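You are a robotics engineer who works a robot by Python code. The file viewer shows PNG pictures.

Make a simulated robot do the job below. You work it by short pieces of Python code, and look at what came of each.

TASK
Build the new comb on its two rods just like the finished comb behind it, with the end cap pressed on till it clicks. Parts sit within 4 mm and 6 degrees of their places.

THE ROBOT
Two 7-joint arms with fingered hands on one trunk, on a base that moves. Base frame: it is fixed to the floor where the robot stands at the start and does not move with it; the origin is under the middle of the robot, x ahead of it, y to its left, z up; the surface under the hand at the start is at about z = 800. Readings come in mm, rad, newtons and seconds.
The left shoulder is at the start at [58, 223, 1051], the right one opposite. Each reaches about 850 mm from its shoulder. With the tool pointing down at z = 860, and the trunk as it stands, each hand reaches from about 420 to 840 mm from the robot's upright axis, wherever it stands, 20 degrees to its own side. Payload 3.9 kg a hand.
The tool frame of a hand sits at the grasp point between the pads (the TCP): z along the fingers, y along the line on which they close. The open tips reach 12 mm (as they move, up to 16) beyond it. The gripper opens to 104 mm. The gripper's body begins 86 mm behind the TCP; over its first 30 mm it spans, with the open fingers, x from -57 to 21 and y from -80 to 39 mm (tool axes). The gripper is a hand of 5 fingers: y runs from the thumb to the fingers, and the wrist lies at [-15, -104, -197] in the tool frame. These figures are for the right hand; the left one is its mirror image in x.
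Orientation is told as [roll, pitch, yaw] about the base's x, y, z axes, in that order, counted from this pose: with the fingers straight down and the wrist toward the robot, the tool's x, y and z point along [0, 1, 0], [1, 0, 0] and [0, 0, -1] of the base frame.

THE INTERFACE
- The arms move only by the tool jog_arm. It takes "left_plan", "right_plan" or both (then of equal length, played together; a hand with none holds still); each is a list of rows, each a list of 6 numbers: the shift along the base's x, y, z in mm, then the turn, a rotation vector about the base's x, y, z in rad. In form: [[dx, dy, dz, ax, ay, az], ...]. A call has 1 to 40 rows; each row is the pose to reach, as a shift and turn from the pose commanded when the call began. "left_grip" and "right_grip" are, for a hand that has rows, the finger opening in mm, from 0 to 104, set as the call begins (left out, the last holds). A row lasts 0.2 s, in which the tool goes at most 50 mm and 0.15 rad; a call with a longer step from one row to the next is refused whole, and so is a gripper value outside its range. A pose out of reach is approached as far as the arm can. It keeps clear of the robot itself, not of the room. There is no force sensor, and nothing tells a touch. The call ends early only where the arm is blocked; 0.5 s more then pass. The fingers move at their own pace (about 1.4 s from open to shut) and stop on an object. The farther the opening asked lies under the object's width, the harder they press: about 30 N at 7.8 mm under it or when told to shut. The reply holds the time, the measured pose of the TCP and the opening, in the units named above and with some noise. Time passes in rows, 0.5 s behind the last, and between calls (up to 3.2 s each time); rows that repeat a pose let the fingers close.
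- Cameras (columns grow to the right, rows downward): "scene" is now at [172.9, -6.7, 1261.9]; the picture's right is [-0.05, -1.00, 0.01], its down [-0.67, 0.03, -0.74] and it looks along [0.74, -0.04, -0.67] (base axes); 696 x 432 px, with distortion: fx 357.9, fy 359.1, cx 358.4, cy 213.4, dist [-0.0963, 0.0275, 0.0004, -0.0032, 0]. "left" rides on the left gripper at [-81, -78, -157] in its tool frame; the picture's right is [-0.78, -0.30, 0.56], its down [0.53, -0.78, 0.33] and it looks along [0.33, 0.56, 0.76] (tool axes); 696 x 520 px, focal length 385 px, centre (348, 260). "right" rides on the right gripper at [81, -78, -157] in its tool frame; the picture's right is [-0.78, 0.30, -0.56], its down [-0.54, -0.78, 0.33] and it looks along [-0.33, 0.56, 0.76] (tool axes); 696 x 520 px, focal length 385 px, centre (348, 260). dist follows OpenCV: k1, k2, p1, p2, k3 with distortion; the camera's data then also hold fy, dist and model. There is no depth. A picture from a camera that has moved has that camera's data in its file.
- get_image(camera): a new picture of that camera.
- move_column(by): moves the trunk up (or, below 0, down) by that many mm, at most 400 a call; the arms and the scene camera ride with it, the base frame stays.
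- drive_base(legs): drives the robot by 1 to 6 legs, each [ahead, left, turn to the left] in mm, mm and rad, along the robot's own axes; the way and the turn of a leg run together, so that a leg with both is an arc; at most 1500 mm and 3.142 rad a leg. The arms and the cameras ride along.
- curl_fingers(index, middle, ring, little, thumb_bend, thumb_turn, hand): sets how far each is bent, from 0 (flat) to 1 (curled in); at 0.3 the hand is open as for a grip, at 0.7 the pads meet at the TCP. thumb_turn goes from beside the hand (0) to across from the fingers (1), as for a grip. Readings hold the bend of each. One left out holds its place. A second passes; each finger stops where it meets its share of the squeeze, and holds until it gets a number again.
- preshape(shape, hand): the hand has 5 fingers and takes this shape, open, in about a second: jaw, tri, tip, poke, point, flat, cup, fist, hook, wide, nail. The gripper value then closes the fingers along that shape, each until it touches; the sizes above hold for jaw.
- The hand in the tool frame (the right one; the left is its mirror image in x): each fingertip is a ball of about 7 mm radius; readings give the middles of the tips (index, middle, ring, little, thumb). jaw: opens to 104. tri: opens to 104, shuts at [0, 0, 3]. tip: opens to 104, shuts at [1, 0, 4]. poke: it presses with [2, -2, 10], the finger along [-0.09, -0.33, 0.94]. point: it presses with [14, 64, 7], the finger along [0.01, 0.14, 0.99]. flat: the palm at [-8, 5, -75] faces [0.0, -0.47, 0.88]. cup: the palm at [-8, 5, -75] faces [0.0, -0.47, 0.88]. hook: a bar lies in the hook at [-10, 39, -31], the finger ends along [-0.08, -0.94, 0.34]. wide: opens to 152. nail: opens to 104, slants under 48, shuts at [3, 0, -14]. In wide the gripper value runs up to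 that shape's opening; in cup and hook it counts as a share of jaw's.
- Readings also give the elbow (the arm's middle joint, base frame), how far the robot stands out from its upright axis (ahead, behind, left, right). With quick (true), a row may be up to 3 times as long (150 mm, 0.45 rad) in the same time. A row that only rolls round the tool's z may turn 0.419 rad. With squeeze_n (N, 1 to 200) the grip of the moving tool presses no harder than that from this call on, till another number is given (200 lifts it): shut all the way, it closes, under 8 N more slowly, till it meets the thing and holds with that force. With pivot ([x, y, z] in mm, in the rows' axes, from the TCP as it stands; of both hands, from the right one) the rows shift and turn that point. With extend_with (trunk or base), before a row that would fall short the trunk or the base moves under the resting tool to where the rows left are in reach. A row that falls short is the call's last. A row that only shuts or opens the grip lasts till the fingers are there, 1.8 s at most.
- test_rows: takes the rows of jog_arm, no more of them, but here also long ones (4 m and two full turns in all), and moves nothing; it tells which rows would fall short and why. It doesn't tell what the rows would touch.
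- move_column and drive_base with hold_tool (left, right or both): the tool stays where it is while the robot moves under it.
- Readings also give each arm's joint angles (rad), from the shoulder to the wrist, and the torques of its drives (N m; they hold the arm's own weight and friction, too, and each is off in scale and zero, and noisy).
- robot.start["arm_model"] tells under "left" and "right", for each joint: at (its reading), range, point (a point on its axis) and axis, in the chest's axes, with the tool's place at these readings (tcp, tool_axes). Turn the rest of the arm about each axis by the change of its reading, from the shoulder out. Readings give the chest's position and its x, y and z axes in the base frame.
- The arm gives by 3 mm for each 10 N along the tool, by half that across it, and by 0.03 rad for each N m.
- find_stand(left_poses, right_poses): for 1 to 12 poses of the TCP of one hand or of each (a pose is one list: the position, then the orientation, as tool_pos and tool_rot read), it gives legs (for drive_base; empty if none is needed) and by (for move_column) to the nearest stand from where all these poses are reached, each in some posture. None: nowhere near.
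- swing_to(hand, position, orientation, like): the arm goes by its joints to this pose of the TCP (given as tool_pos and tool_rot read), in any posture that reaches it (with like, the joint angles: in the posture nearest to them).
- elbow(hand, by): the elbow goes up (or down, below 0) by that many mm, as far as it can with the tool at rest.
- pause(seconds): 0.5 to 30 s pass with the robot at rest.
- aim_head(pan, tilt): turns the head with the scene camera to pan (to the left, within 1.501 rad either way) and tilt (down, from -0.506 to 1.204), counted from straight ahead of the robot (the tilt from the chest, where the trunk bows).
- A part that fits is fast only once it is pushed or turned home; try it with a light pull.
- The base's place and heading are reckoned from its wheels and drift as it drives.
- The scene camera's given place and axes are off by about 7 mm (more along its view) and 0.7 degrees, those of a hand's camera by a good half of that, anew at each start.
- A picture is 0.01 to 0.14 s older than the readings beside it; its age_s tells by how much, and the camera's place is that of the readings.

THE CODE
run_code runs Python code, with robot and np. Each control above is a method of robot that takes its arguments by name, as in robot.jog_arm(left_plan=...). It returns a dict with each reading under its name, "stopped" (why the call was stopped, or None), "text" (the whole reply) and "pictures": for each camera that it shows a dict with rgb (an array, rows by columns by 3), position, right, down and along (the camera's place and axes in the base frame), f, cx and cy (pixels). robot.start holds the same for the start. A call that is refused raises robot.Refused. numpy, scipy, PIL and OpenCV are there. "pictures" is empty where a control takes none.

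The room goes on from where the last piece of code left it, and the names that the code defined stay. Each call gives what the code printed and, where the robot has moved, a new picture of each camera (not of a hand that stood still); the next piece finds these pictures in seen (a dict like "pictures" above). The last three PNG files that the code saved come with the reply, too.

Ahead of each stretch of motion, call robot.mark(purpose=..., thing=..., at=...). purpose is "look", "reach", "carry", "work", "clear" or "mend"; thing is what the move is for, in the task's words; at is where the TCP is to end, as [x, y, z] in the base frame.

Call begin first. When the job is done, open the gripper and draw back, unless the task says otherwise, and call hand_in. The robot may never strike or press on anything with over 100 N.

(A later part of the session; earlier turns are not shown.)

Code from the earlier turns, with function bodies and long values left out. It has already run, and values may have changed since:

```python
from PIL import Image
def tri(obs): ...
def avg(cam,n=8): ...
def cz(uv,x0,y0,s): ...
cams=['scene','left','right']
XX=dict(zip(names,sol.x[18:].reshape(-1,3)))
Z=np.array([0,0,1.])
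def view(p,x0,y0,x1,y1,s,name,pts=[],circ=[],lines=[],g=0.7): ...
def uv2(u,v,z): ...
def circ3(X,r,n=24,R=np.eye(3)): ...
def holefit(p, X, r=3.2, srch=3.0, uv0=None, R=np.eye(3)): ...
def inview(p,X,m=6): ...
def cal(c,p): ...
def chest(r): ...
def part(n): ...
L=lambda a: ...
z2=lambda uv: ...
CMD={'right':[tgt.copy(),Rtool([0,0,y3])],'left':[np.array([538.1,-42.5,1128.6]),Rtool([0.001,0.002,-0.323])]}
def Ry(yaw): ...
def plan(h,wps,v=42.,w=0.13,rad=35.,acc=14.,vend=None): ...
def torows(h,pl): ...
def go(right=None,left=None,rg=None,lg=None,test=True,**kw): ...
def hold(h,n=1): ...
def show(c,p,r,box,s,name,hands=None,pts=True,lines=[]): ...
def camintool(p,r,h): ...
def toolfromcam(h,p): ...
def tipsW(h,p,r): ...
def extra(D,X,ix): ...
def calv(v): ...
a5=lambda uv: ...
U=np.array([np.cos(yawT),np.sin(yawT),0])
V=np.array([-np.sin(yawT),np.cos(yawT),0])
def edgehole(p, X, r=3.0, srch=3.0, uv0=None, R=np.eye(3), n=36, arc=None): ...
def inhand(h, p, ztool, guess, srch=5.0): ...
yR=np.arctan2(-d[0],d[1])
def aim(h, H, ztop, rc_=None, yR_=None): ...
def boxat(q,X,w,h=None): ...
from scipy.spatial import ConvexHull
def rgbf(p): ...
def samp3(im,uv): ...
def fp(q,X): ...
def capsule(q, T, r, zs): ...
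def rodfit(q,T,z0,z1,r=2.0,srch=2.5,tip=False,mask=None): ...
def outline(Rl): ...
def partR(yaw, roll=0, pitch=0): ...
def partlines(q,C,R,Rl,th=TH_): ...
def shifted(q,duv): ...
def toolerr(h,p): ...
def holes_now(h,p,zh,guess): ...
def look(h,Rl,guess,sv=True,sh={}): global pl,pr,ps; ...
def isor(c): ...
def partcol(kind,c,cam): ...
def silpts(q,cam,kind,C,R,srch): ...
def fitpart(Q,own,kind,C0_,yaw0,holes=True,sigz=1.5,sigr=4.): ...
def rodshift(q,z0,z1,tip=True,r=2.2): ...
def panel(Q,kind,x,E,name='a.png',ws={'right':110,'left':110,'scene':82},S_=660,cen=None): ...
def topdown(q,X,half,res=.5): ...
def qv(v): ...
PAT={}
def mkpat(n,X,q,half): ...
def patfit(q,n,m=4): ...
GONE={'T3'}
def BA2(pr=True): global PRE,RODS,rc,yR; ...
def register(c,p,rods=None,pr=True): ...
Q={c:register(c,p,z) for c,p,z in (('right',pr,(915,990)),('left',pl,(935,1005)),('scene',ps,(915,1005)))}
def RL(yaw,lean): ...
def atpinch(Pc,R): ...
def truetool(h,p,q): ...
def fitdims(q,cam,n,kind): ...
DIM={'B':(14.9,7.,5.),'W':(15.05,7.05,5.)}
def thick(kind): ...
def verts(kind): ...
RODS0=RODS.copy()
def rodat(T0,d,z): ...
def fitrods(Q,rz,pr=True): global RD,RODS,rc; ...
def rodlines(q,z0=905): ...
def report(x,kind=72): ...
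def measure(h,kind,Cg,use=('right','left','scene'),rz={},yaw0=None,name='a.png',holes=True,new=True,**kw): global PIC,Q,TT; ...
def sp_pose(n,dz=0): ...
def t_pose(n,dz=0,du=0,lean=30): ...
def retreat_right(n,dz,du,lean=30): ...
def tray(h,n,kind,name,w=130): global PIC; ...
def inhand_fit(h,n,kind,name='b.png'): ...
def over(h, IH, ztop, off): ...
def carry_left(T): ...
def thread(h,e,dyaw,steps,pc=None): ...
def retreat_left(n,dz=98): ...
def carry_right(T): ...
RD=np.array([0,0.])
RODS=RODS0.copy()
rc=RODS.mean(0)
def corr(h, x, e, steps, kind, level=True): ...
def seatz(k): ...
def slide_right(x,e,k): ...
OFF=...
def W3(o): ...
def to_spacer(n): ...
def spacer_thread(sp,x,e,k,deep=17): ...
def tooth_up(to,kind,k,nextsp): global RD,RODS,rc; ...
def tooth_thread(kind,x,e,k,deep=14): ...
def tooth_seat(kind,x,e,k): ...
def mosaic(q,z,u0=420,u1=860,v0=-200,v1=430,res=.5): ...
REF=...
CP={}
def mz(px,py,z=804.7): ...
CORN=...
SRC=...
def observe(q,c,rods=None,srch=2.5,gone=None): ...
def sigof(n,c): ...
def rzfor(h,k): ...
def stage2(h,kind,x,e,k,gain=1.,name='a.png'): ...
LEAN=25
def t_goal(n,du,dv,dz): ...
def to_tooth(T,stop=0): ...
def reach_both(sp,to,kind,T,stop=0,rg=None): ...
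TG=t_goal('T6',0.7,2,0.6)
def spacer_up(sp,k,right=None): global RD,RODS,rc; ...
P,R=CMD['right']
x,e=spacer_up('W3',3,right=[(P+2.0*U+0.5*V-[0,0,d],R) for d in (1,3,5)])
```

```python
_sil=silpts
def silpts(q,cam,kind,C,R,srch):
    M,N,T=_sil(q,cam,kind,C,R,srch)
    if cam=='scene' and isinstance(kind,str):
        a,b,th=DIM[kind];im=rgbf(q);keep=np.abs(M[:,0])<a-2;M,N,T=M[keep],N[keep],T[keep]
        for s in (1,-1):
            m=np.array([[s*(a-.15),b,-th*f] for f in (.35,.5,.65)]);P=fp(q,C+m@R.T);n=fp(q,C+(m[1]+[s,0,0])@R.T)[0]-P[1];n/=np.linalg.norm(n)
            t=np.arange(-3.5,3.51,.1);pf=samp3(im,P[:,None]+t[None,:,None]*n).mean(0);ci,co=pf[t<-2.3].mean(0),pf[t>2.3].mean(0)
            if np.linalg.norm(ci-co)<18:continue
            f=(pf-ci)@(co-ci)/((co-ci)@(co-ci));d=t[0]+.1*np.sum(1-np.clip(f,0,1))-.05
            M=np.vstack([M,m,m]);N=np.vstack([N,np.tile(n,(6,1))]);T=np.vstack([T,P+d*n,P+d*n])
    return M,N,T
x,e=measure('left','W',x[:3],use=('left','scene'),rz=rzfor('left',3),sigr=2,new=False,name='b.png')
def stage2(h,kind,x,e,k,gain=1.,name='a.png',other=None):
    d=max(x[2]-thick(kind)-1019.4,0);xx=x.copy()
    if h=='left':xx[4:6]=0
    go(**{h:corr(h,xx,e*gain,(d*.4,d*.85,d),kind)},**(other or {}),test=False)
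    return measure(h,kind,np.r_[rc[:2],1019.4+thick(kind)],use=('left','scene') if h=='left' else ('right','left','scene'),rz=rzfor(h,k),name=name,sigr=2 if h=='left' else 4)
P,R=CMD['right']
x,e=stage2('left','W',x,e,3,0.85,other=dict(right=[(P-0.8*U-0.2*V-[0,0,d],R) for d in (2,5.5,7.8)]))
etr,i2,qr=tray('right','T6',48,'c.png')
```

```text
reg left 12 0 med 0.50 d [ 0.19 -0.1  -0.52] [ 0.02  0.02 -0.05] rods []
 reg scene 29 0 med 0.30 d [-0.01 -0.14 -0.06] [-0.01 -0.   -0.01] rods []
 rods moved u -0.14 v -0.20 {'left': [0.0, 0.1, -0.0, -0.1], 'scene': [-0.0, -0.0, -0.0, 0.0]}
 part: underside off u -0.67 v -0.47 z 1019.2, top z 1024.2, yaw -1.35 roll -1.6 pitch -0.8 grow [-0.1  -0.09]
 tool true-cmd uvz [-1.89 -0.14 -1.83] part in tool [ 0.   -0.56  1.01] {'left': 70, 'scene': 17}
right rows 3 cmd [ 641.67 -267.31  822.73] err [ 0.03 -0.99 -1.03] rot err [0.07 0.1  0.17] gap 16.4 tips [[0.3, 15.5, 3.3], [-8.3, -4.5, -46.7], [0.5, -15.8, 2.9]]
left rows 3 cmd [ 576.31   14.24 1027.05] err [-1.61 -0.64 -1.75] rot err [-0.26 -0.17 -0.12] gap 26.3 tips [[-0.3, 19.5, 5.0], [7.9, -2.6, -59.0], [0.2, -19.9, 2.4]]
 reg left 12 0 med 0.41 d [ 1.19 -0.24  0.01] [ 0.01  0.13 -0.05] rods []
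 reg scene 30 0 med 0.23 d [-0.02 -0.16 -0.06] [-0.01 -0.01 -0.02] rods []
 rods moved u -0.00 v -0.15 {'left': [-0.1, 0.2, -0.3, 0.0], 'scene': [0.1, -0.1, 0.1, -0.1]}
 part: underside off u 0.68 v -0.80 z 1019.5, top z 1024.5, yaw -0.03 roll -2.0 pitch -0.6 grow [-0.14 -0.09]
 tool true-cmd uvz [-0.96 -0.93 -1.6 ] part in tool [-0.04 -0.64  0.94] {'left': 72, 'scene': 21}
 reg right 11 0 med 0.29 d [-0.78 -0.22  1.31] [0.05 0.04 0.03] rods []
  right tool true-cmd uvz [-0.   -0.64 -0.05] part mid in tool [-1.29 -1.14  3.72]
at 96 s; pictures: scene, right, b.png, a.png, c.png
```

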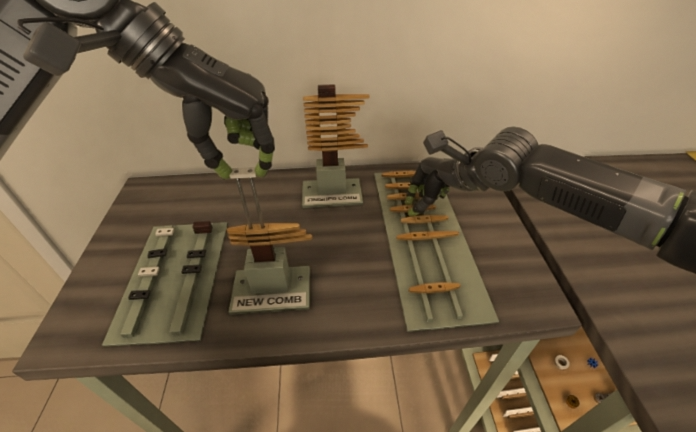

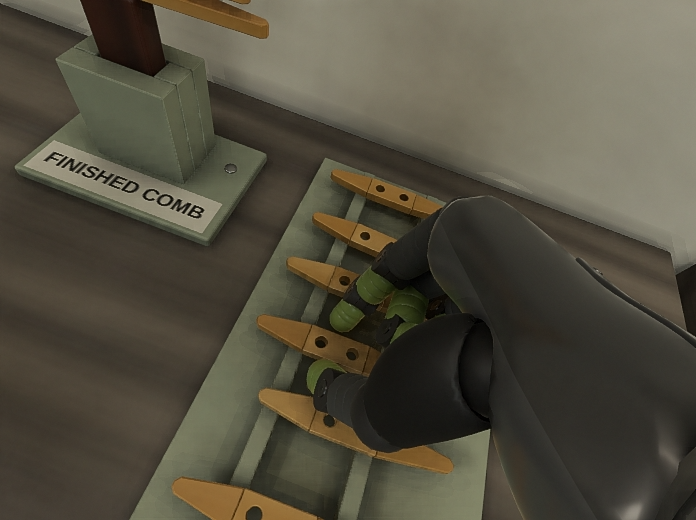

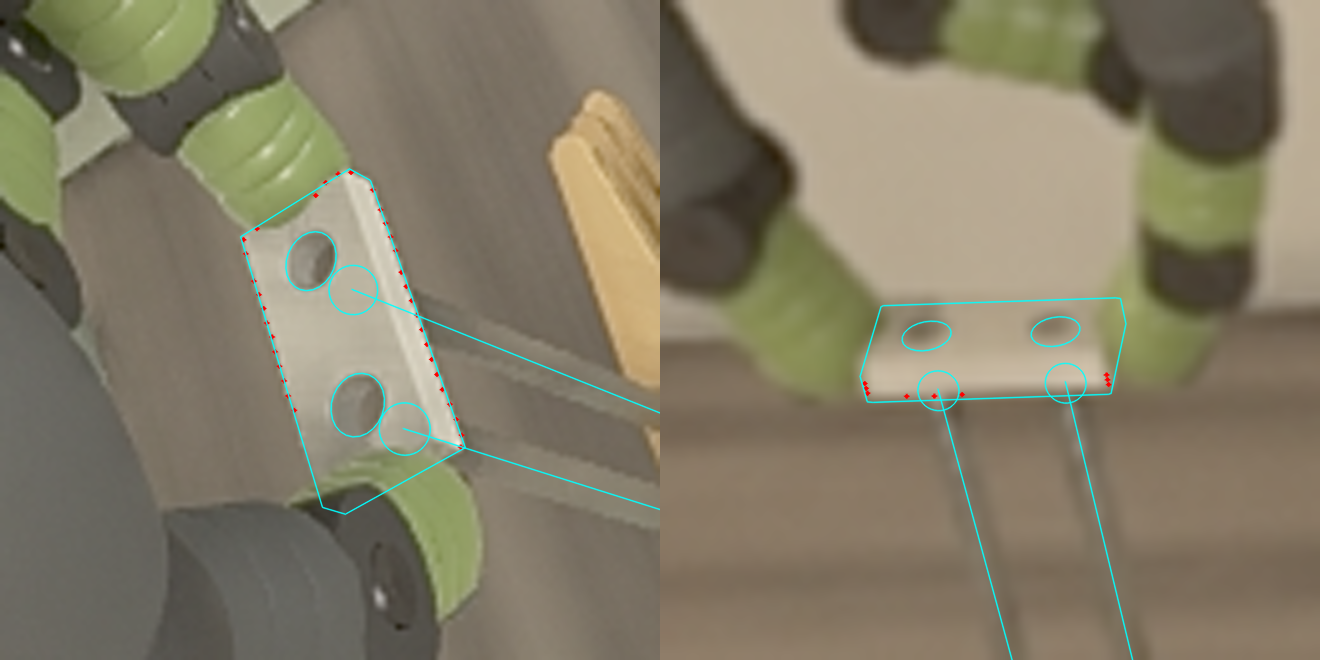

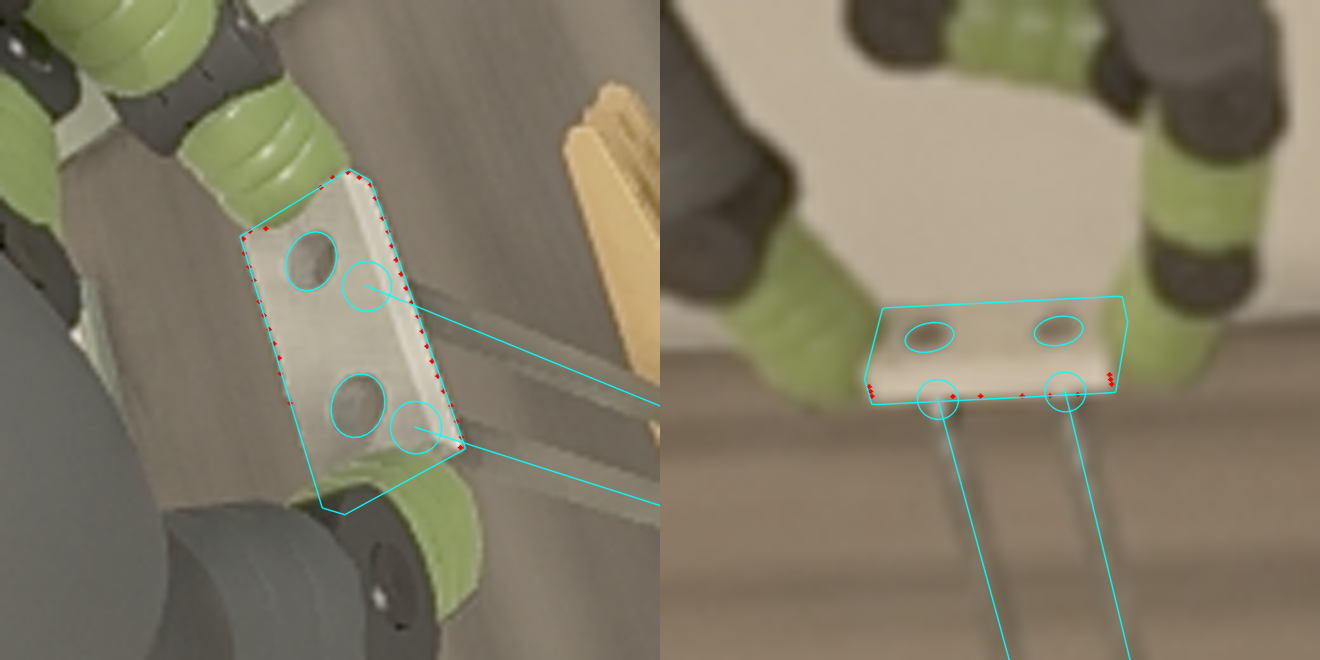

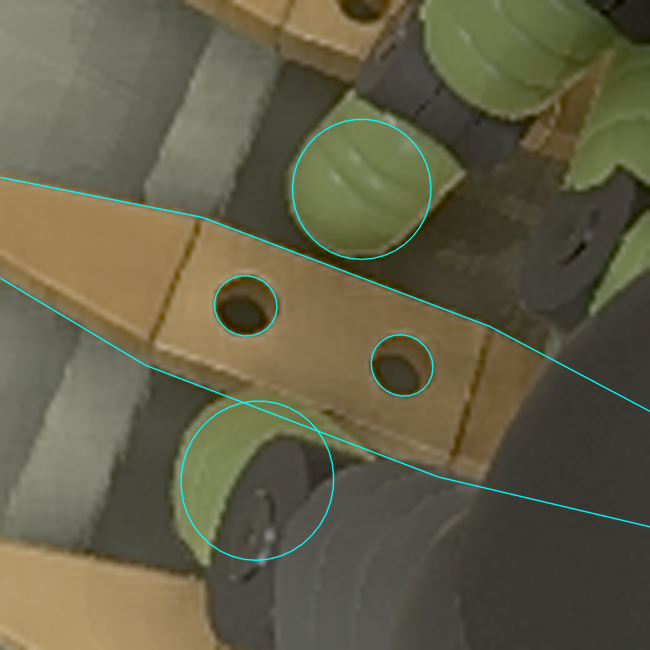

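```python
OFF['lr']=np.array([-0.8,-0.7,-1.7])
ok=spacer_thread('W3',x,e*1.15,3)
```

```text
left rows 7 cmd [ 575.97   15.02 1010.05] err [-2.27 -0.82 -0.65] rot err [-0.32 -0.15 -0.14] gap 26.4 tips [[-0.3, 19.5, 5.0], [7.9, -2.6, -59.0], [0.2, -19.9, 2.4]]
 reg left 12 0 med 0.39 d [ 0.82  0.22 -0.5 ] [-0.02  0.11 -0.06] rods []
 reg scene 30 0 med 0.26 d [-0.   -0.11 -0.04] [-0.01 -0.01 -0.02] rods []
 rods moved u -0.45 v -0.28 {'left': [-0.3, 0.1, 0.2, -0.2], 'scene': [-0.1, 0.0, 0.1, 0.0]}
 part: underside off u 0.21 v 0.19 z 1003.9, top z 1008.9, yaw -0.42 roll 0.3 pitch 0.3 grow [-0.05  0.01]
 tool true-cmd uvz [-1.13 -1.06 -0.29] part in tool [-0.01 -1.07  0.81] {'left': 48, 'scene': 23}
threaded True
at 98 s; pictures: scene, left, b.png
```

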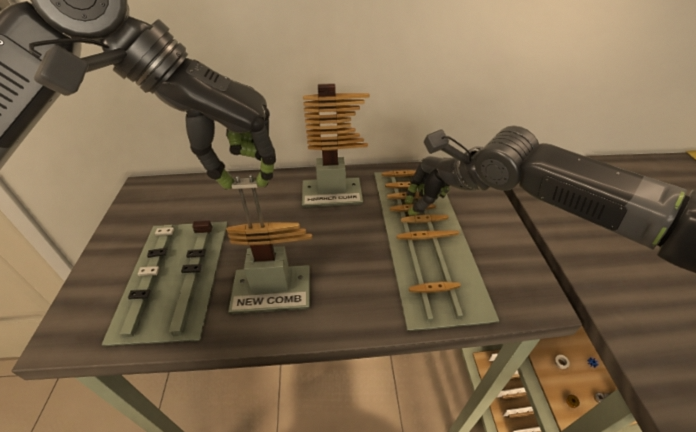

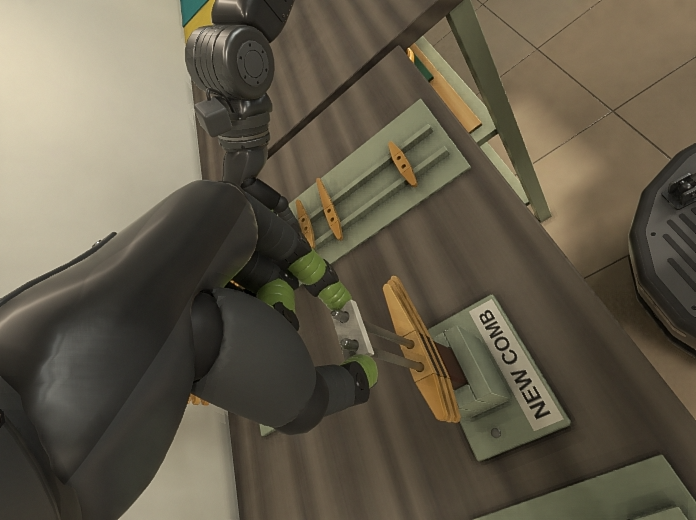

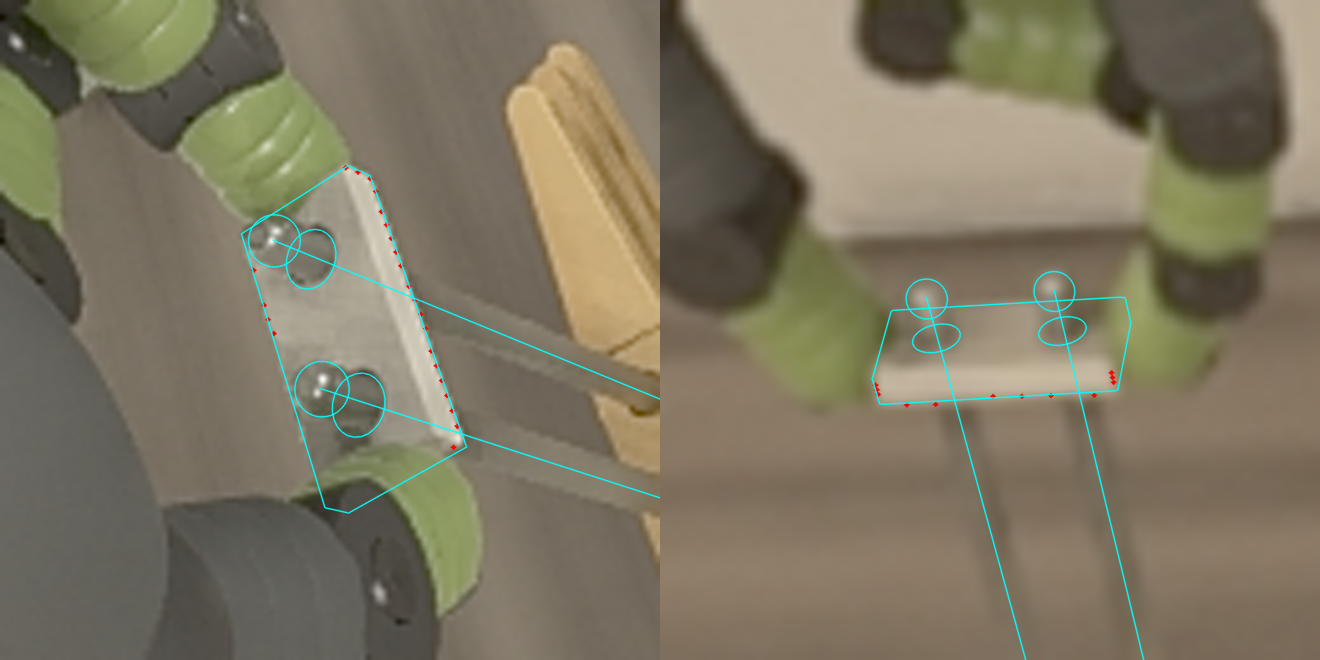

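```python
def carry_right(T):
    P,R=CMD['right'];top=T[0]+[0,0,16];w=[(P+[0,0,45],R)];rad=[35]
    if P@U>705: w.append((uv2(665,-62,935),R));rad.append(45);P=w[-1][0]
    d=P-top;d[2]=0;w1=top+d*min(1,75/-(d@V))
    return plan('right',w+[(w1,T[1]),(top,T[1]),T],rad=rad+[40,10])
def to_tooth(T,stop=0):
    P,R=CMD['right'];z=max(P[2]+20,900)
    w=[(np.r_[(P-22*V)[:2],z],R),(np.r_[(P-105*V)[:2],z+(2 if P[2]<950 else -8)],R)];rad=[14,50]
    if T[0]@U>705: w.append((uv2(675,-58,915),T[1]));rad.append(50)
    a=plan('right',w+[(T[0]+[0,0,50],T[1]),(T[0]+[0,0,stop or 9],T[1])],rad=rad+[24])
    return a if stop else a+[(T[0]+[0,0,4],T[1]),T]
def tooth_up(to,kind,k,nextsp):
    global RD,RODS,rc
    robot.mark(purpose="clear",thing=f"spacer {k-1}: let it slide down; pinch tooth {k}",at=L(CMD['left'][0]+[0,0,35]))
    r=go(left=hold('left'),lg=38,right=hold('right'),rg=0,squeeze_n=8,test=False);GONE.add(to)
    if not 8<r['right_finger_gap']<14: raise RuntimeError('grip?')
    IH=inhand_fit('right',to,kind,None);assert np.abs(IH[0]-[1.,-.5,.5]).max()<3.8
    p=avg('scene',2);q=register('scene',p,pr=False);p2=avg('left',1);q2=register('left',p2,pr=False);C=np.r_[rc[:2],seatz(k-1)+5]
    ims=[]
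    for qq,w,s in ((q,100,6),(q2,150,4)):
        uv=fp(qq,C+verts('B')@partR(yR).T);hv=ConvexHull(uv).vertices;ims.append(view(qq,*boxat(qq,C+[0,0,25],w),s,None,lines=[uv[np.r_[hv,hv[0]]]]))
    Image.fromarray(np.hstack(ims)).save('c.png')
    RD=-0.3*U[:2]-0.3*V[:2];RODS=np.array([rodat(T,RD,T[2]) for T in RODS0]);rc=RODS.mean(0)
    T=over('right',IH,1028.,OFF['rr']+[0.1,0.3,0])
    robot.mark(purpose="carry",thing=f"tooth {k}",at=L(np.r_[T[0][:2],seatz(k)]))
    r=go(right=carry_right(T),left=retreat_left(nextsp))
    return measure('right',kind,np.r_[rc[:2],1028],rz=rzfor('right',k))
x,e=tooth_up('T6',48,4,'B2')
```

```text
right rows 1 cmd [ 641.67 -267.31  822.73] err [-0.17 -0.69 -0.73] rot err [0.18 0.07 0.17] gap 10.5 tips [[0.4, 11.1, 3.4], [-9.5, -2.7, -54.7], [0.0, -12.5, 2.0]]
left rows 1 cmd [ 575.97   15.02 1010.05] err [-2.27 -0.82 -0.55] rot err [-0.32 -0.15 -0.14] gap 38.1 tips [[-0.2, 25.9, 3.3], [8.7, -3.7, -47.8], [0.6, -26.5, 3.0]]
 reg right 9 0 med 0.21 d [-0.67 -0.17  1.3 ] [0.05 0.03 0.02] rods []
 in hand [-0.51 -1.15  1.02] moved [-0.24 -0.26  0.04] yaw 4.04 roll,pitch [-2.36 -3.08]
right rows 13 cmd [ 574.32   15.45 1029.44] err [ 1.48 -0.75  2.36] rot err [0.2  0.21 0.12] gap 0.1 tips [[1.4, 4.5, 3.9], [-8.2, -1.6, -59.3], [-1.8, -6.0, 2.9]]
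left rows 13 cmd [616.85 210.96 919.9 ] err [-1.65 -0.96 -0.  ] rot err [-0.52 -0.14 -0.05] gap 38.4 tips [[-0.2, 25.9, 3.3], [8.7, -3.7, -47.8], [0.4, -26.9, 3.3]]
 reg right 10 0 med 0.28 d [-0.29  0.56  0.44] [-0.03  0.01  0.03] rods []
 reg left 23 0 med 0.38 d [ 0.9  -1.12 -0.14] [-0.01  0.01 -0.06] rods []
 reg scene 32 0 med 0.20 d [ 0.06 -0.08  0.06] [-0.   -0.02 -0.02] rods []
 rods moved u -0.31 v -0.41 {'right': [], 'left': [0.1, -0.2, 2.2, 2.5], 'scene': [0.1, -0.2, -0.1, 0.1]}
 part: underside off u 2.85 v -0.46 z 1021.9, top z 1027.9, yaw -2.38 roll 0.0 pitch -0.6 grow [0. 0. 0.]
 tool true-cmd uvz [ 2.74 -1.22  1.07] part in tool [-0.71  0.54  2.51] {'right': 0, 'left': 0, 'scene': 0}
at 103 s; pictures: scene, right, left, c.png, a.png
```

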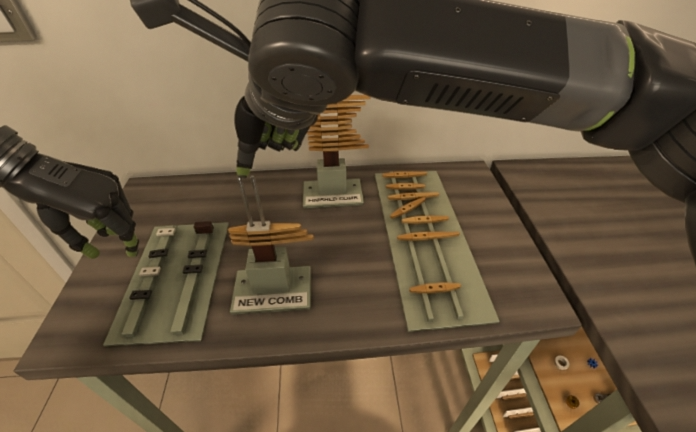

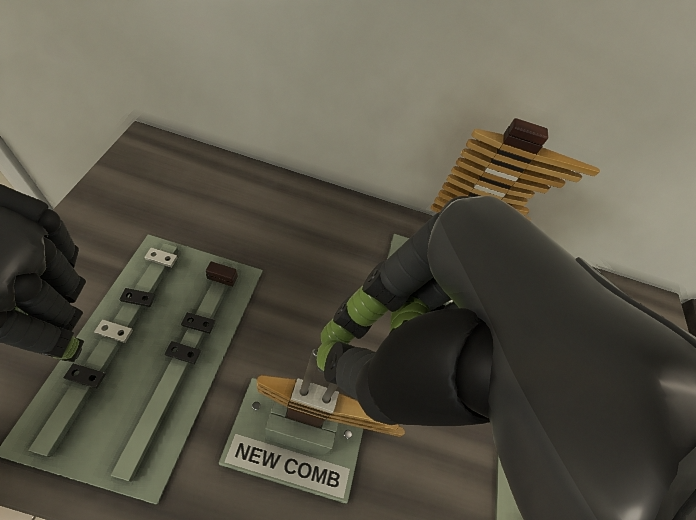

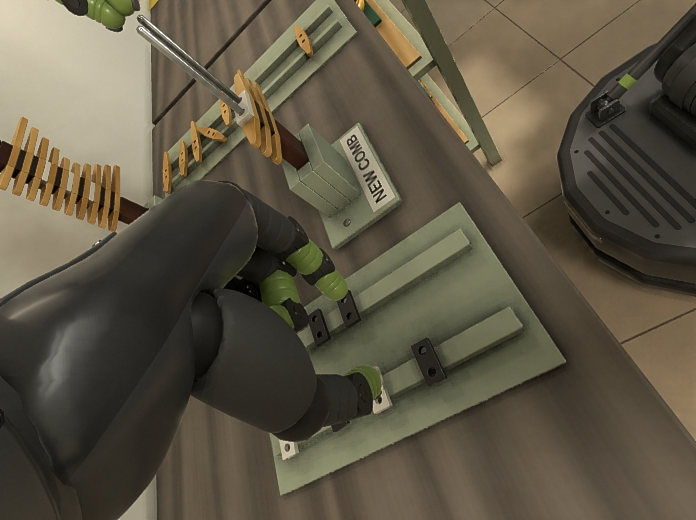

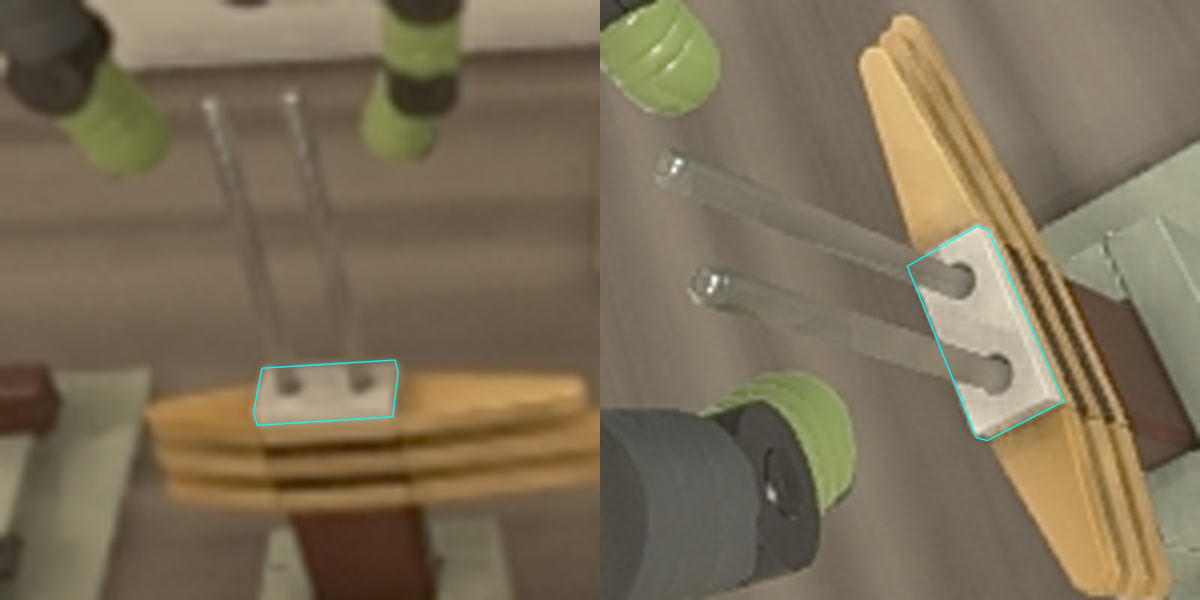

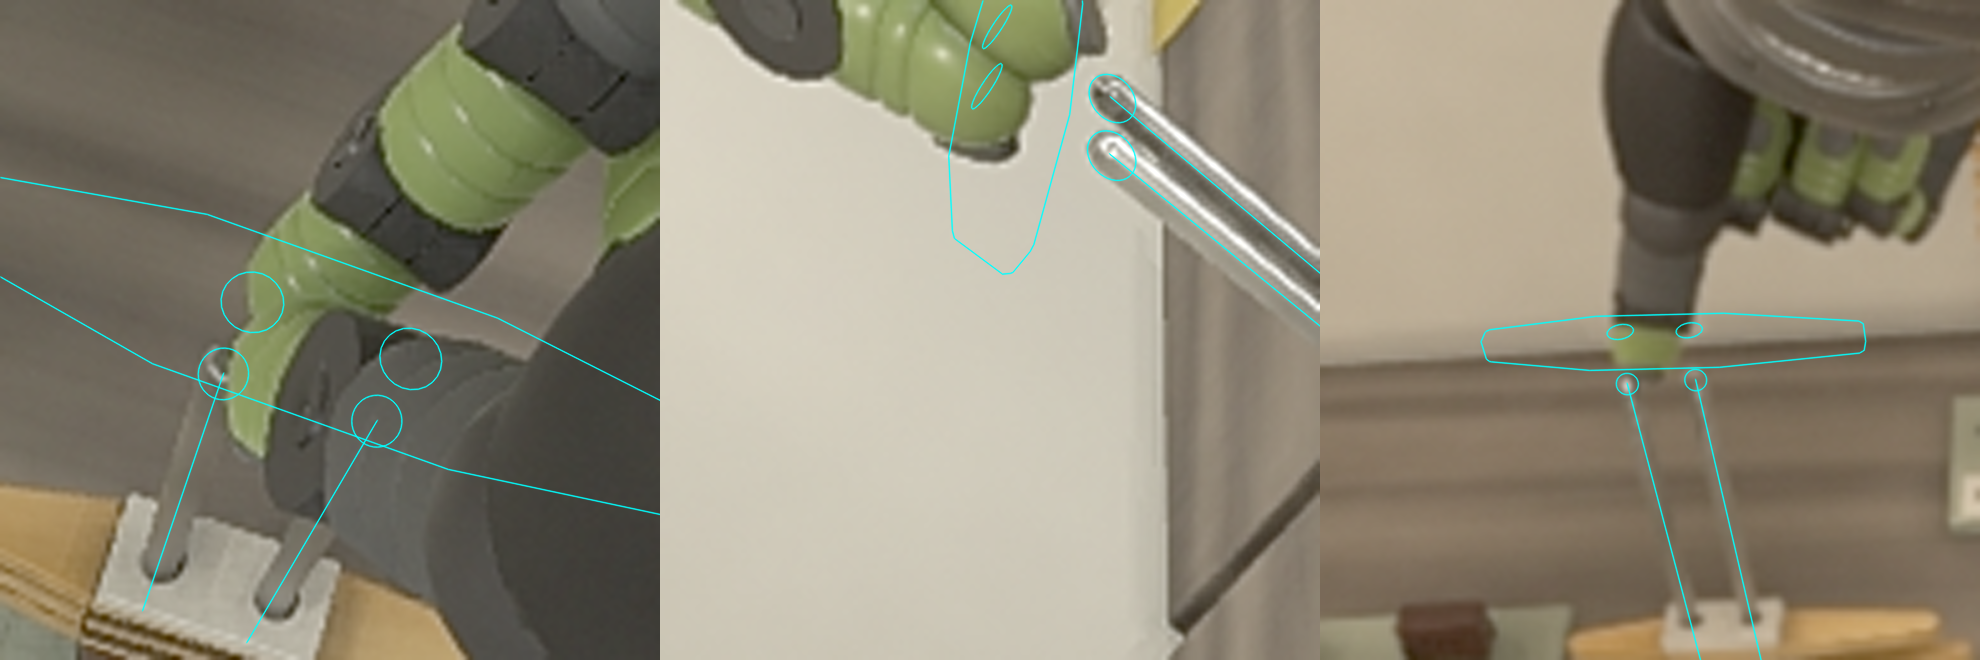

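```python
ls={c:[] for c in ('scene','left')}
for n,kd in (('T5',48),('T7',64),('T8',40),('T9',56),('T4',72)):
    c,y=part(n)
    for cam in ls:
        uv=fp(Q[cam],c+verts(kd)@partR(y).T);hv=ConvexHull(uv).vertices;ls[cam].append(uv[np.r_[hv,hv[0]]])
view(Q['scene'],375,160,475,250,12,'a.png',lines=ls['scene'])
view(Q['left'],150,95,260,200,11,'b.png',lines=ls['left']);
```

```text
at 103 s; pictures: a.png, b.png
```

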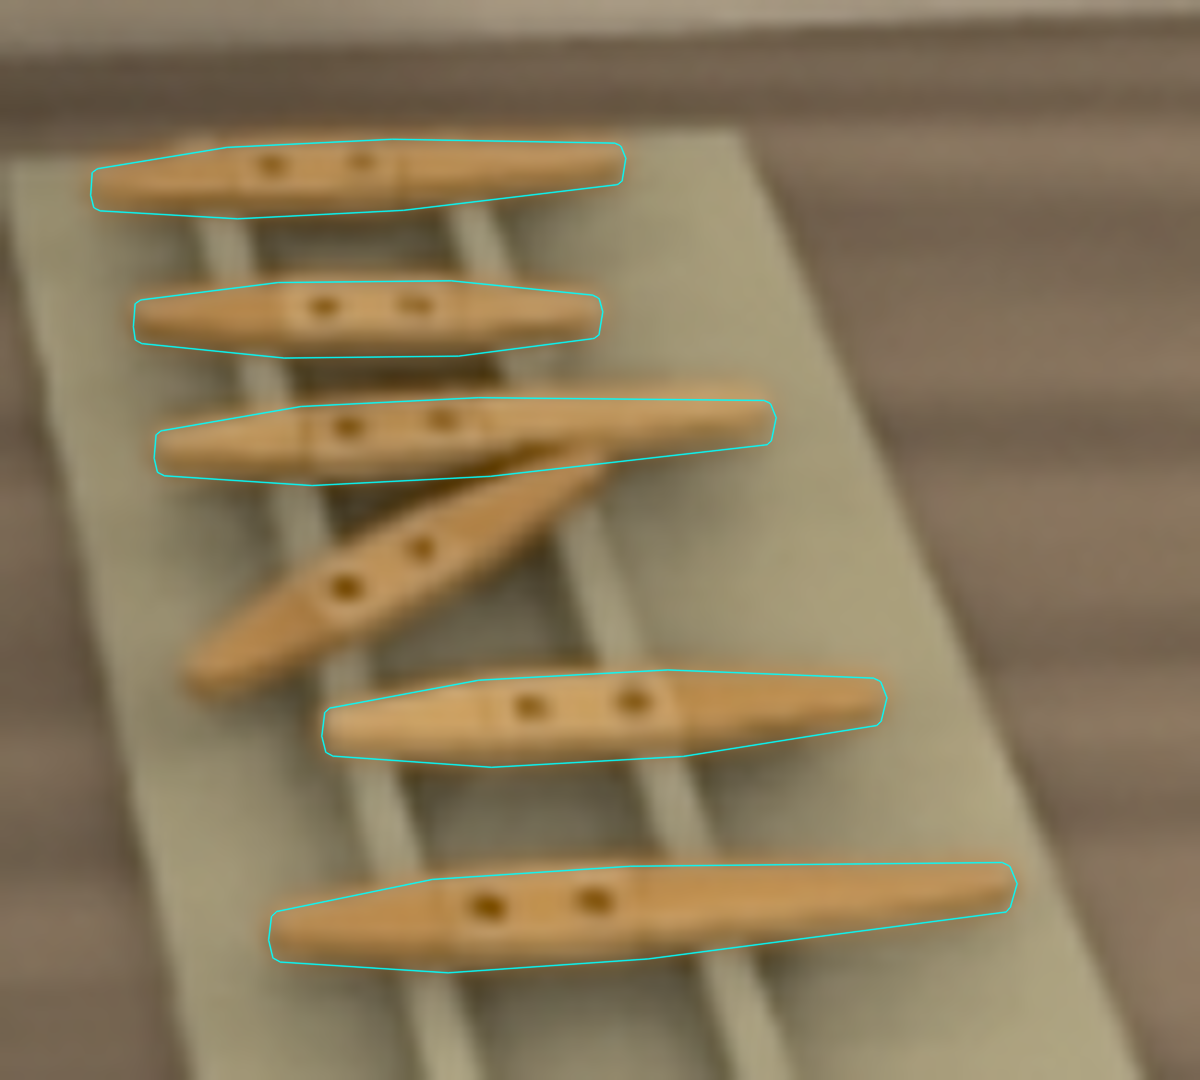

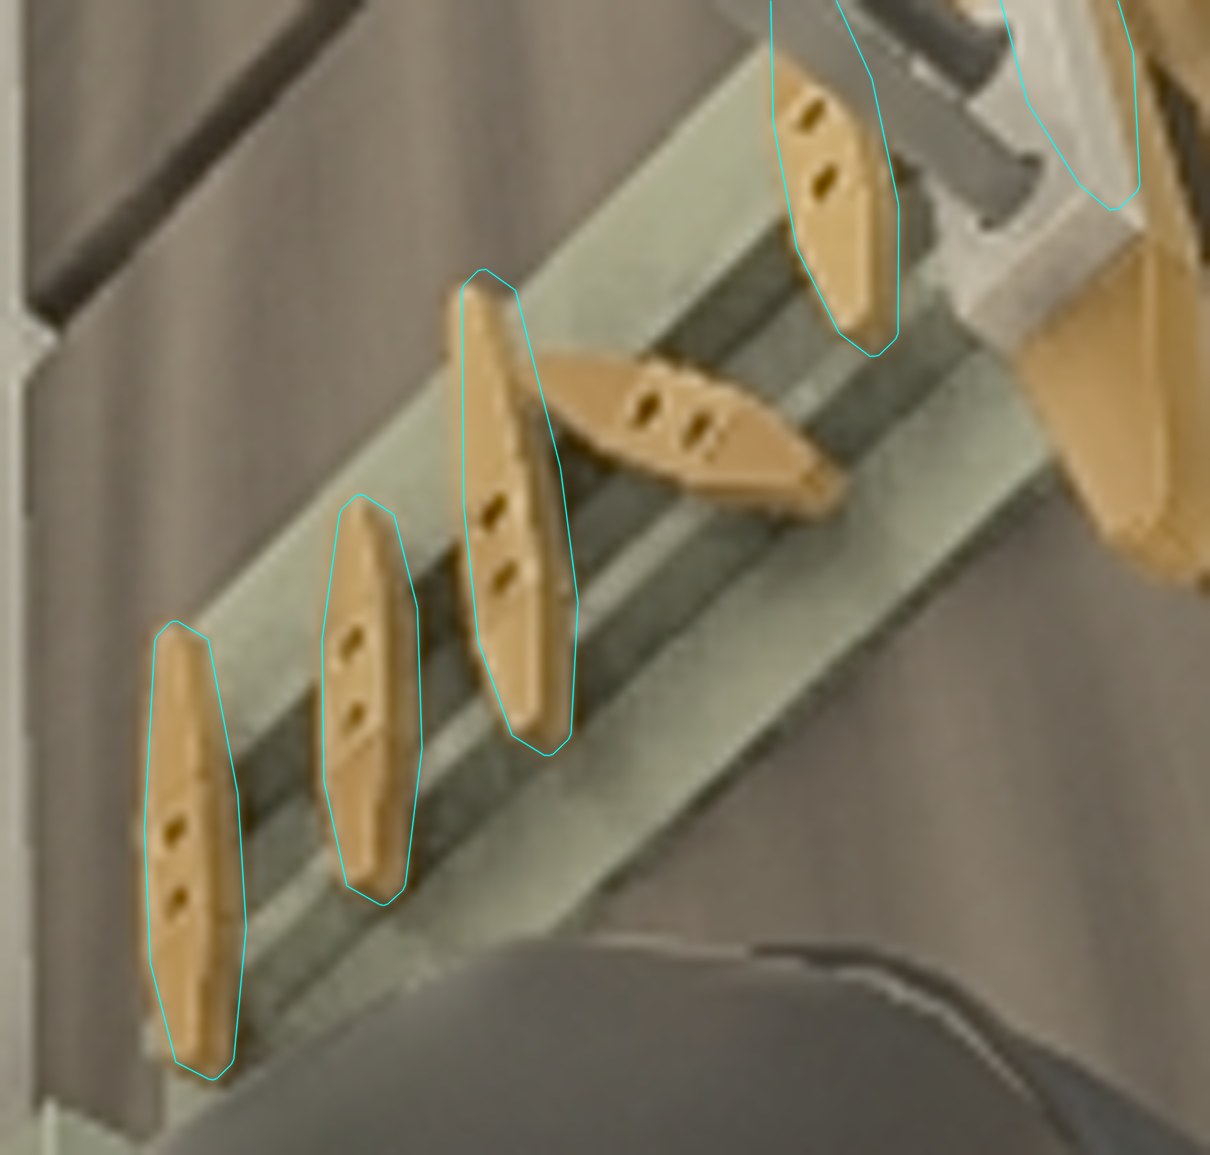

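```python
def refit_tray(n,kind,QQ,c0,y0,own=None):
    x,E=fitpart(QQ,own,kind,c0,y0,holes=own is not None,sigz=.2,sigr=1.);R=partR(x[3])
    XX[n+'a'],XX[n+'b']=x[:3]+8*R[:,0],x[:3]-8*R[:,0];print(n,round(x[:3]@U,1),round(x[:3]@V,1),round(x[2],1),'yaw',np.degrees(x[3]-yR).round(1),np.degrees(x[4:6]));return x,E
QQ={c:Q[c] for c in ('scene','left')}
for n,kd,ob in (('T6',48,[((346,588),(697,430)),((420,548),(647,410))]),('T7',64,[((348,428),(503,578)),((443,420),(493,512))])):
    P2=[tri([(Q['scene'],cz(a,375,160,12)),(Q['left'],cz(b,150,95,11))])[0] for a,b in ob];print(P2)
    d=P2[0]-P2[1];c0=np.r_[np.mean(P2,0)[:2],821.8];refit_tray(n,kd,QQ,c0,np.arctan2(-d[0],d[1]))
GONE|={'T6','T7'}
OFF['rt']=np.array([0.1,-0.2,-0.2])
TG=t_goal('T5',-0.3,1.5,-0.7)
robot.mark(purpose="mend",thing="tooth 4 slipped: take its twin",at=L(TG[0]))
P,R=CMD['right']
pl_=plan('right',[(P-20*V+[0,0,10],R),(P-100*V+[0,0,0],R),(TG[0]+[0,0,50],TG[1]),(TG[0]+[0,0,9],TG[1])],rad=[14,50,24])+[(TG[0]+[0,0,4],TG[1]),TG]
r=go(right=pl_,rg=19)
etr,i2,qr=tray('right','T5',48,'c.png',w=200)
```

```text
[array([ 643.28, -251.57,  821.46]), array([ 647.32, -266.97,  821.52])]
T6 691.6 -67.0 821.8 yaw 31.0 [-0.06  0.15]
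[array([ 677.98, -269.8 ,  821.89]), array([ 674.21, -285.58,  821.63])]
T7 727.4 -76.9 821.8 yaw 1.5 [-0.01 -0.14]
right rows 14 cmd [ 606.01 -273.3   821.11] err [ 0.89 -1.6   0.29] rot err [-0.09  0.15 -0.13] gap 20.2 tips [[-0.2, 16.5, 4.2], [-8.2, -4.3, -47.1], [0.0, -17.7, 3.0]]
 reg right 14 0 med 0.22 d [-1.55  0.46 -0.55] [0.01 0.04 0.07] rods []
  right tool true-cmd uvz [0.83 0.27 0.61] part mid in tool [-1.54 -0.81  2.57]
at 107 s; pictures: scene, right, c.png
```

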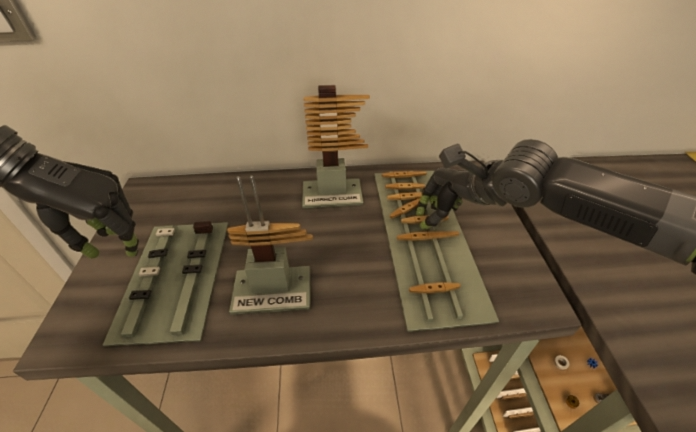

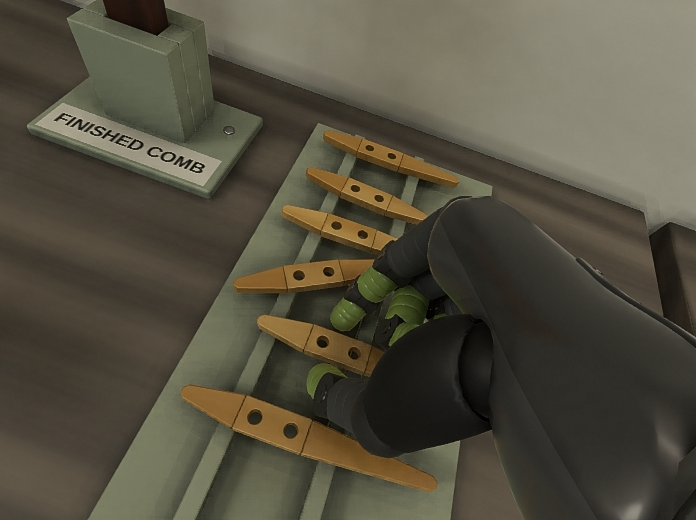

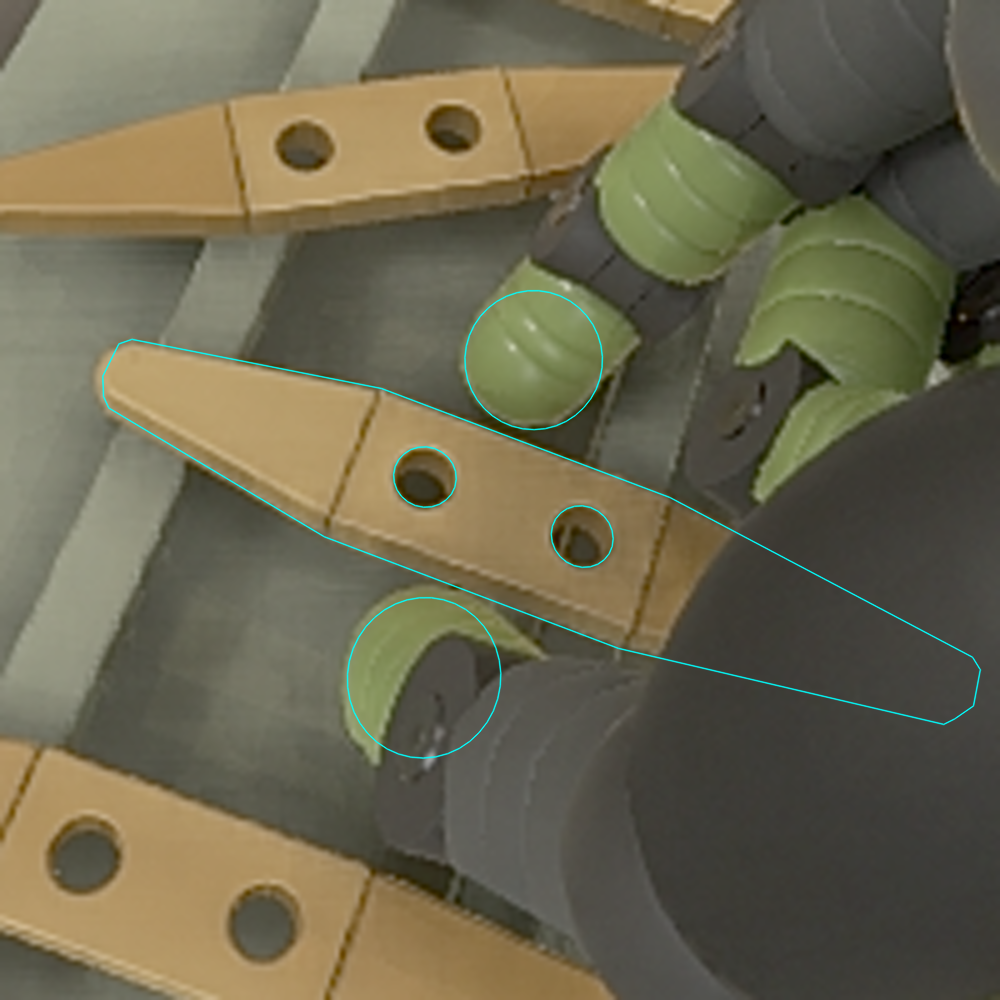

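```python
def ballheight(IH,h='right'):
    # height of the thumb's centre above the part's top
    return (np.array([0,0,2.7])-IH[0]*[1,0,1])@IH[1][:,2]
P,R=CMD['right']
r=go(right=[(P-[0,0,.6],R)]*2,rg=0,squeeze_n=6,test=False)
r=robot.pause(seconds=0.5) if r['right_finger_gap']>14 else r
print(r['right_finger_gap']);GONE.add('T5')
IH=inhand_fit('right','T5',48,'b.png');print('thumb over top',ballheight(IH))
robot.mark(purpose="carry",thing="tooth 4",at=L(np.r_[rc[:2],seatz(4)]))
P,R=CMD['right']
r=go(right=[(P+[0,0,d],R) for d in (2,7,14,20)],test=False)
p=avg('right',2);q=register('right',p);Pt,Rt=truetool('right',p,q)
x,E=fitpart({'right':q},'right',48,Pt+Rt@IH[0],part('T5')[1]+.03,sigz=.3,sigr=3);print(Rt.T@(x[:3]-Pt),np.degrees(x[3]-part('T5')[1]),np.degrees(x[4:6]));panel({'right':q},48,x,E,'a.png',ws={'right':200})
```

```text
right rows 2 cmd [ 606.01 -273.3   820.51] err [ 0.89 -1.5   0.99] rot err [-0.    0.06 -0.13] gap 8.3 tips [[1.5, 10.7, 4.2], [-8.2, -4.4, -55.0], [0.4, -13.3, 3.6]]
8.3
 reg right 12 0 med 0.34 d [-1.52  0.63 -0.57] [0.05 0.05 0.08] rods []
 in hand [-0.11 -0.87  0.05] moved [-0.25  0.3  -0.06] yaw 2.19 roll,pitch [ 0.49 -0.91]
thumb over top -2.3577040102597504
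right rows 4 cmd [ 606.01 -273.3   840.51] err [ 0.79 -0.2   0.09] rot err [-0.09  0.15 -0.01] gap 8.0 tips [[1.5, 10.7, 4.2], [-7.4, -2.8, -58.7], [0.4, -13.3, 3.6]]
 reg right 11 0 med 0.30 d [-1.17  0.66 -0.39] [0.04 0.03 0.03] rods []
[-0.08 -0.92  0.  ] 3.0472118392397616 [-1.04 -3.19]
at 110 s; pictures: scene, right, b.png, a.png
```

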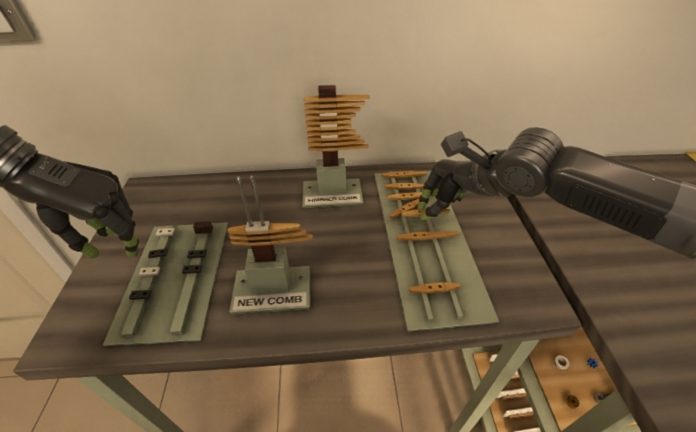

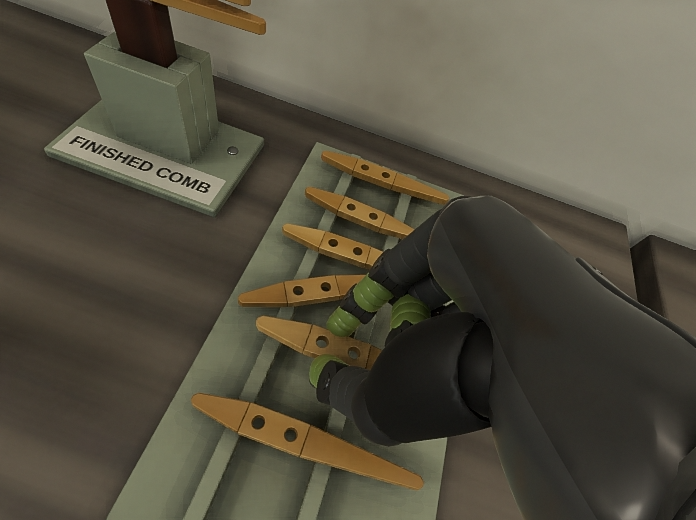

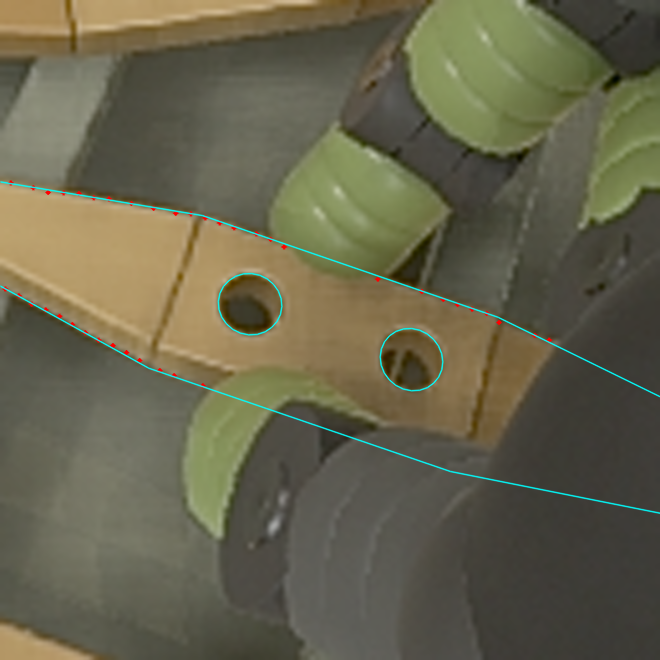

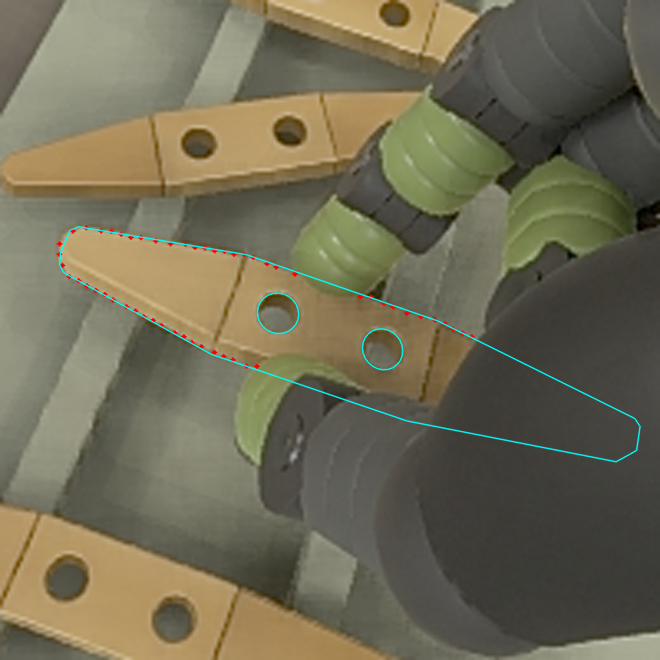

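```python
IH=(Rt.T@(x[:3]-Pt),Rt.T@partR(x[3]-np.radians(1.0),0,x[5]*.5))
T=over('right',IH,1028.,OFF['rr']+[0.5,0.0,0.3])
P,R=CMD['right'];top=T[0]+[0,0,16];d=P-top;d[2]=0;w1=top+d*min(1,75/-(d@V))
r=go(right=plan('right',[(P+[0,0,25],R),(w1,T[1]),(top,T[1]),T],rad=[20,40,10]))
x,e=measure('right',48,np.r_[rc[:2],1028],rz=rzfor('right',4))
```

```text
right rows 12 cmd [ 573.79   15.9  1028.03] err [ 0.11  0.3  -0.23] rot err [-0.31  0.09  0.09] gap 8.5 tips [[2.0, 11.0, 3.8], [-7.4, -2.8, -58.7], [0.4, -13.3, 3.6]]
 reg right 11 0 med 0.17 d [ 0.09 -0.35  0.02] [ 0.14  0.02 -0.05] rods []
 reg left 20 0 med 0.32 d [-0.3   0.17 -0.3 ] [-0.04  0.09 -0.03] rods []
 reg scene 28 0 med 0.26 d [ 0.05 -0.11  0.04] [-0.01 -0.03 -0.03] rods []
 rods moved u -0.24 v -0.27 {'right': [], 'left': [-0.3, 0.1, 2.0, 2.5], 'scene': [-0.0, 0.1, -0.1, 0.0]}
 part: underside off u -1.32 v -0.09 z 1021.9, top z 1027.9, yaw 2.23 roll 1.3 pitch 0.7 grow [-0.18  0.08 -0.06]
 tool true-cmd uvz [ 0.88 -1.17 -0.54] part in tool [ 0.78 -0.95 -0.11] {'right': 112, 'left': 45, 'scene': 56}
at 112 s; pictures: scene, right, a.png
```

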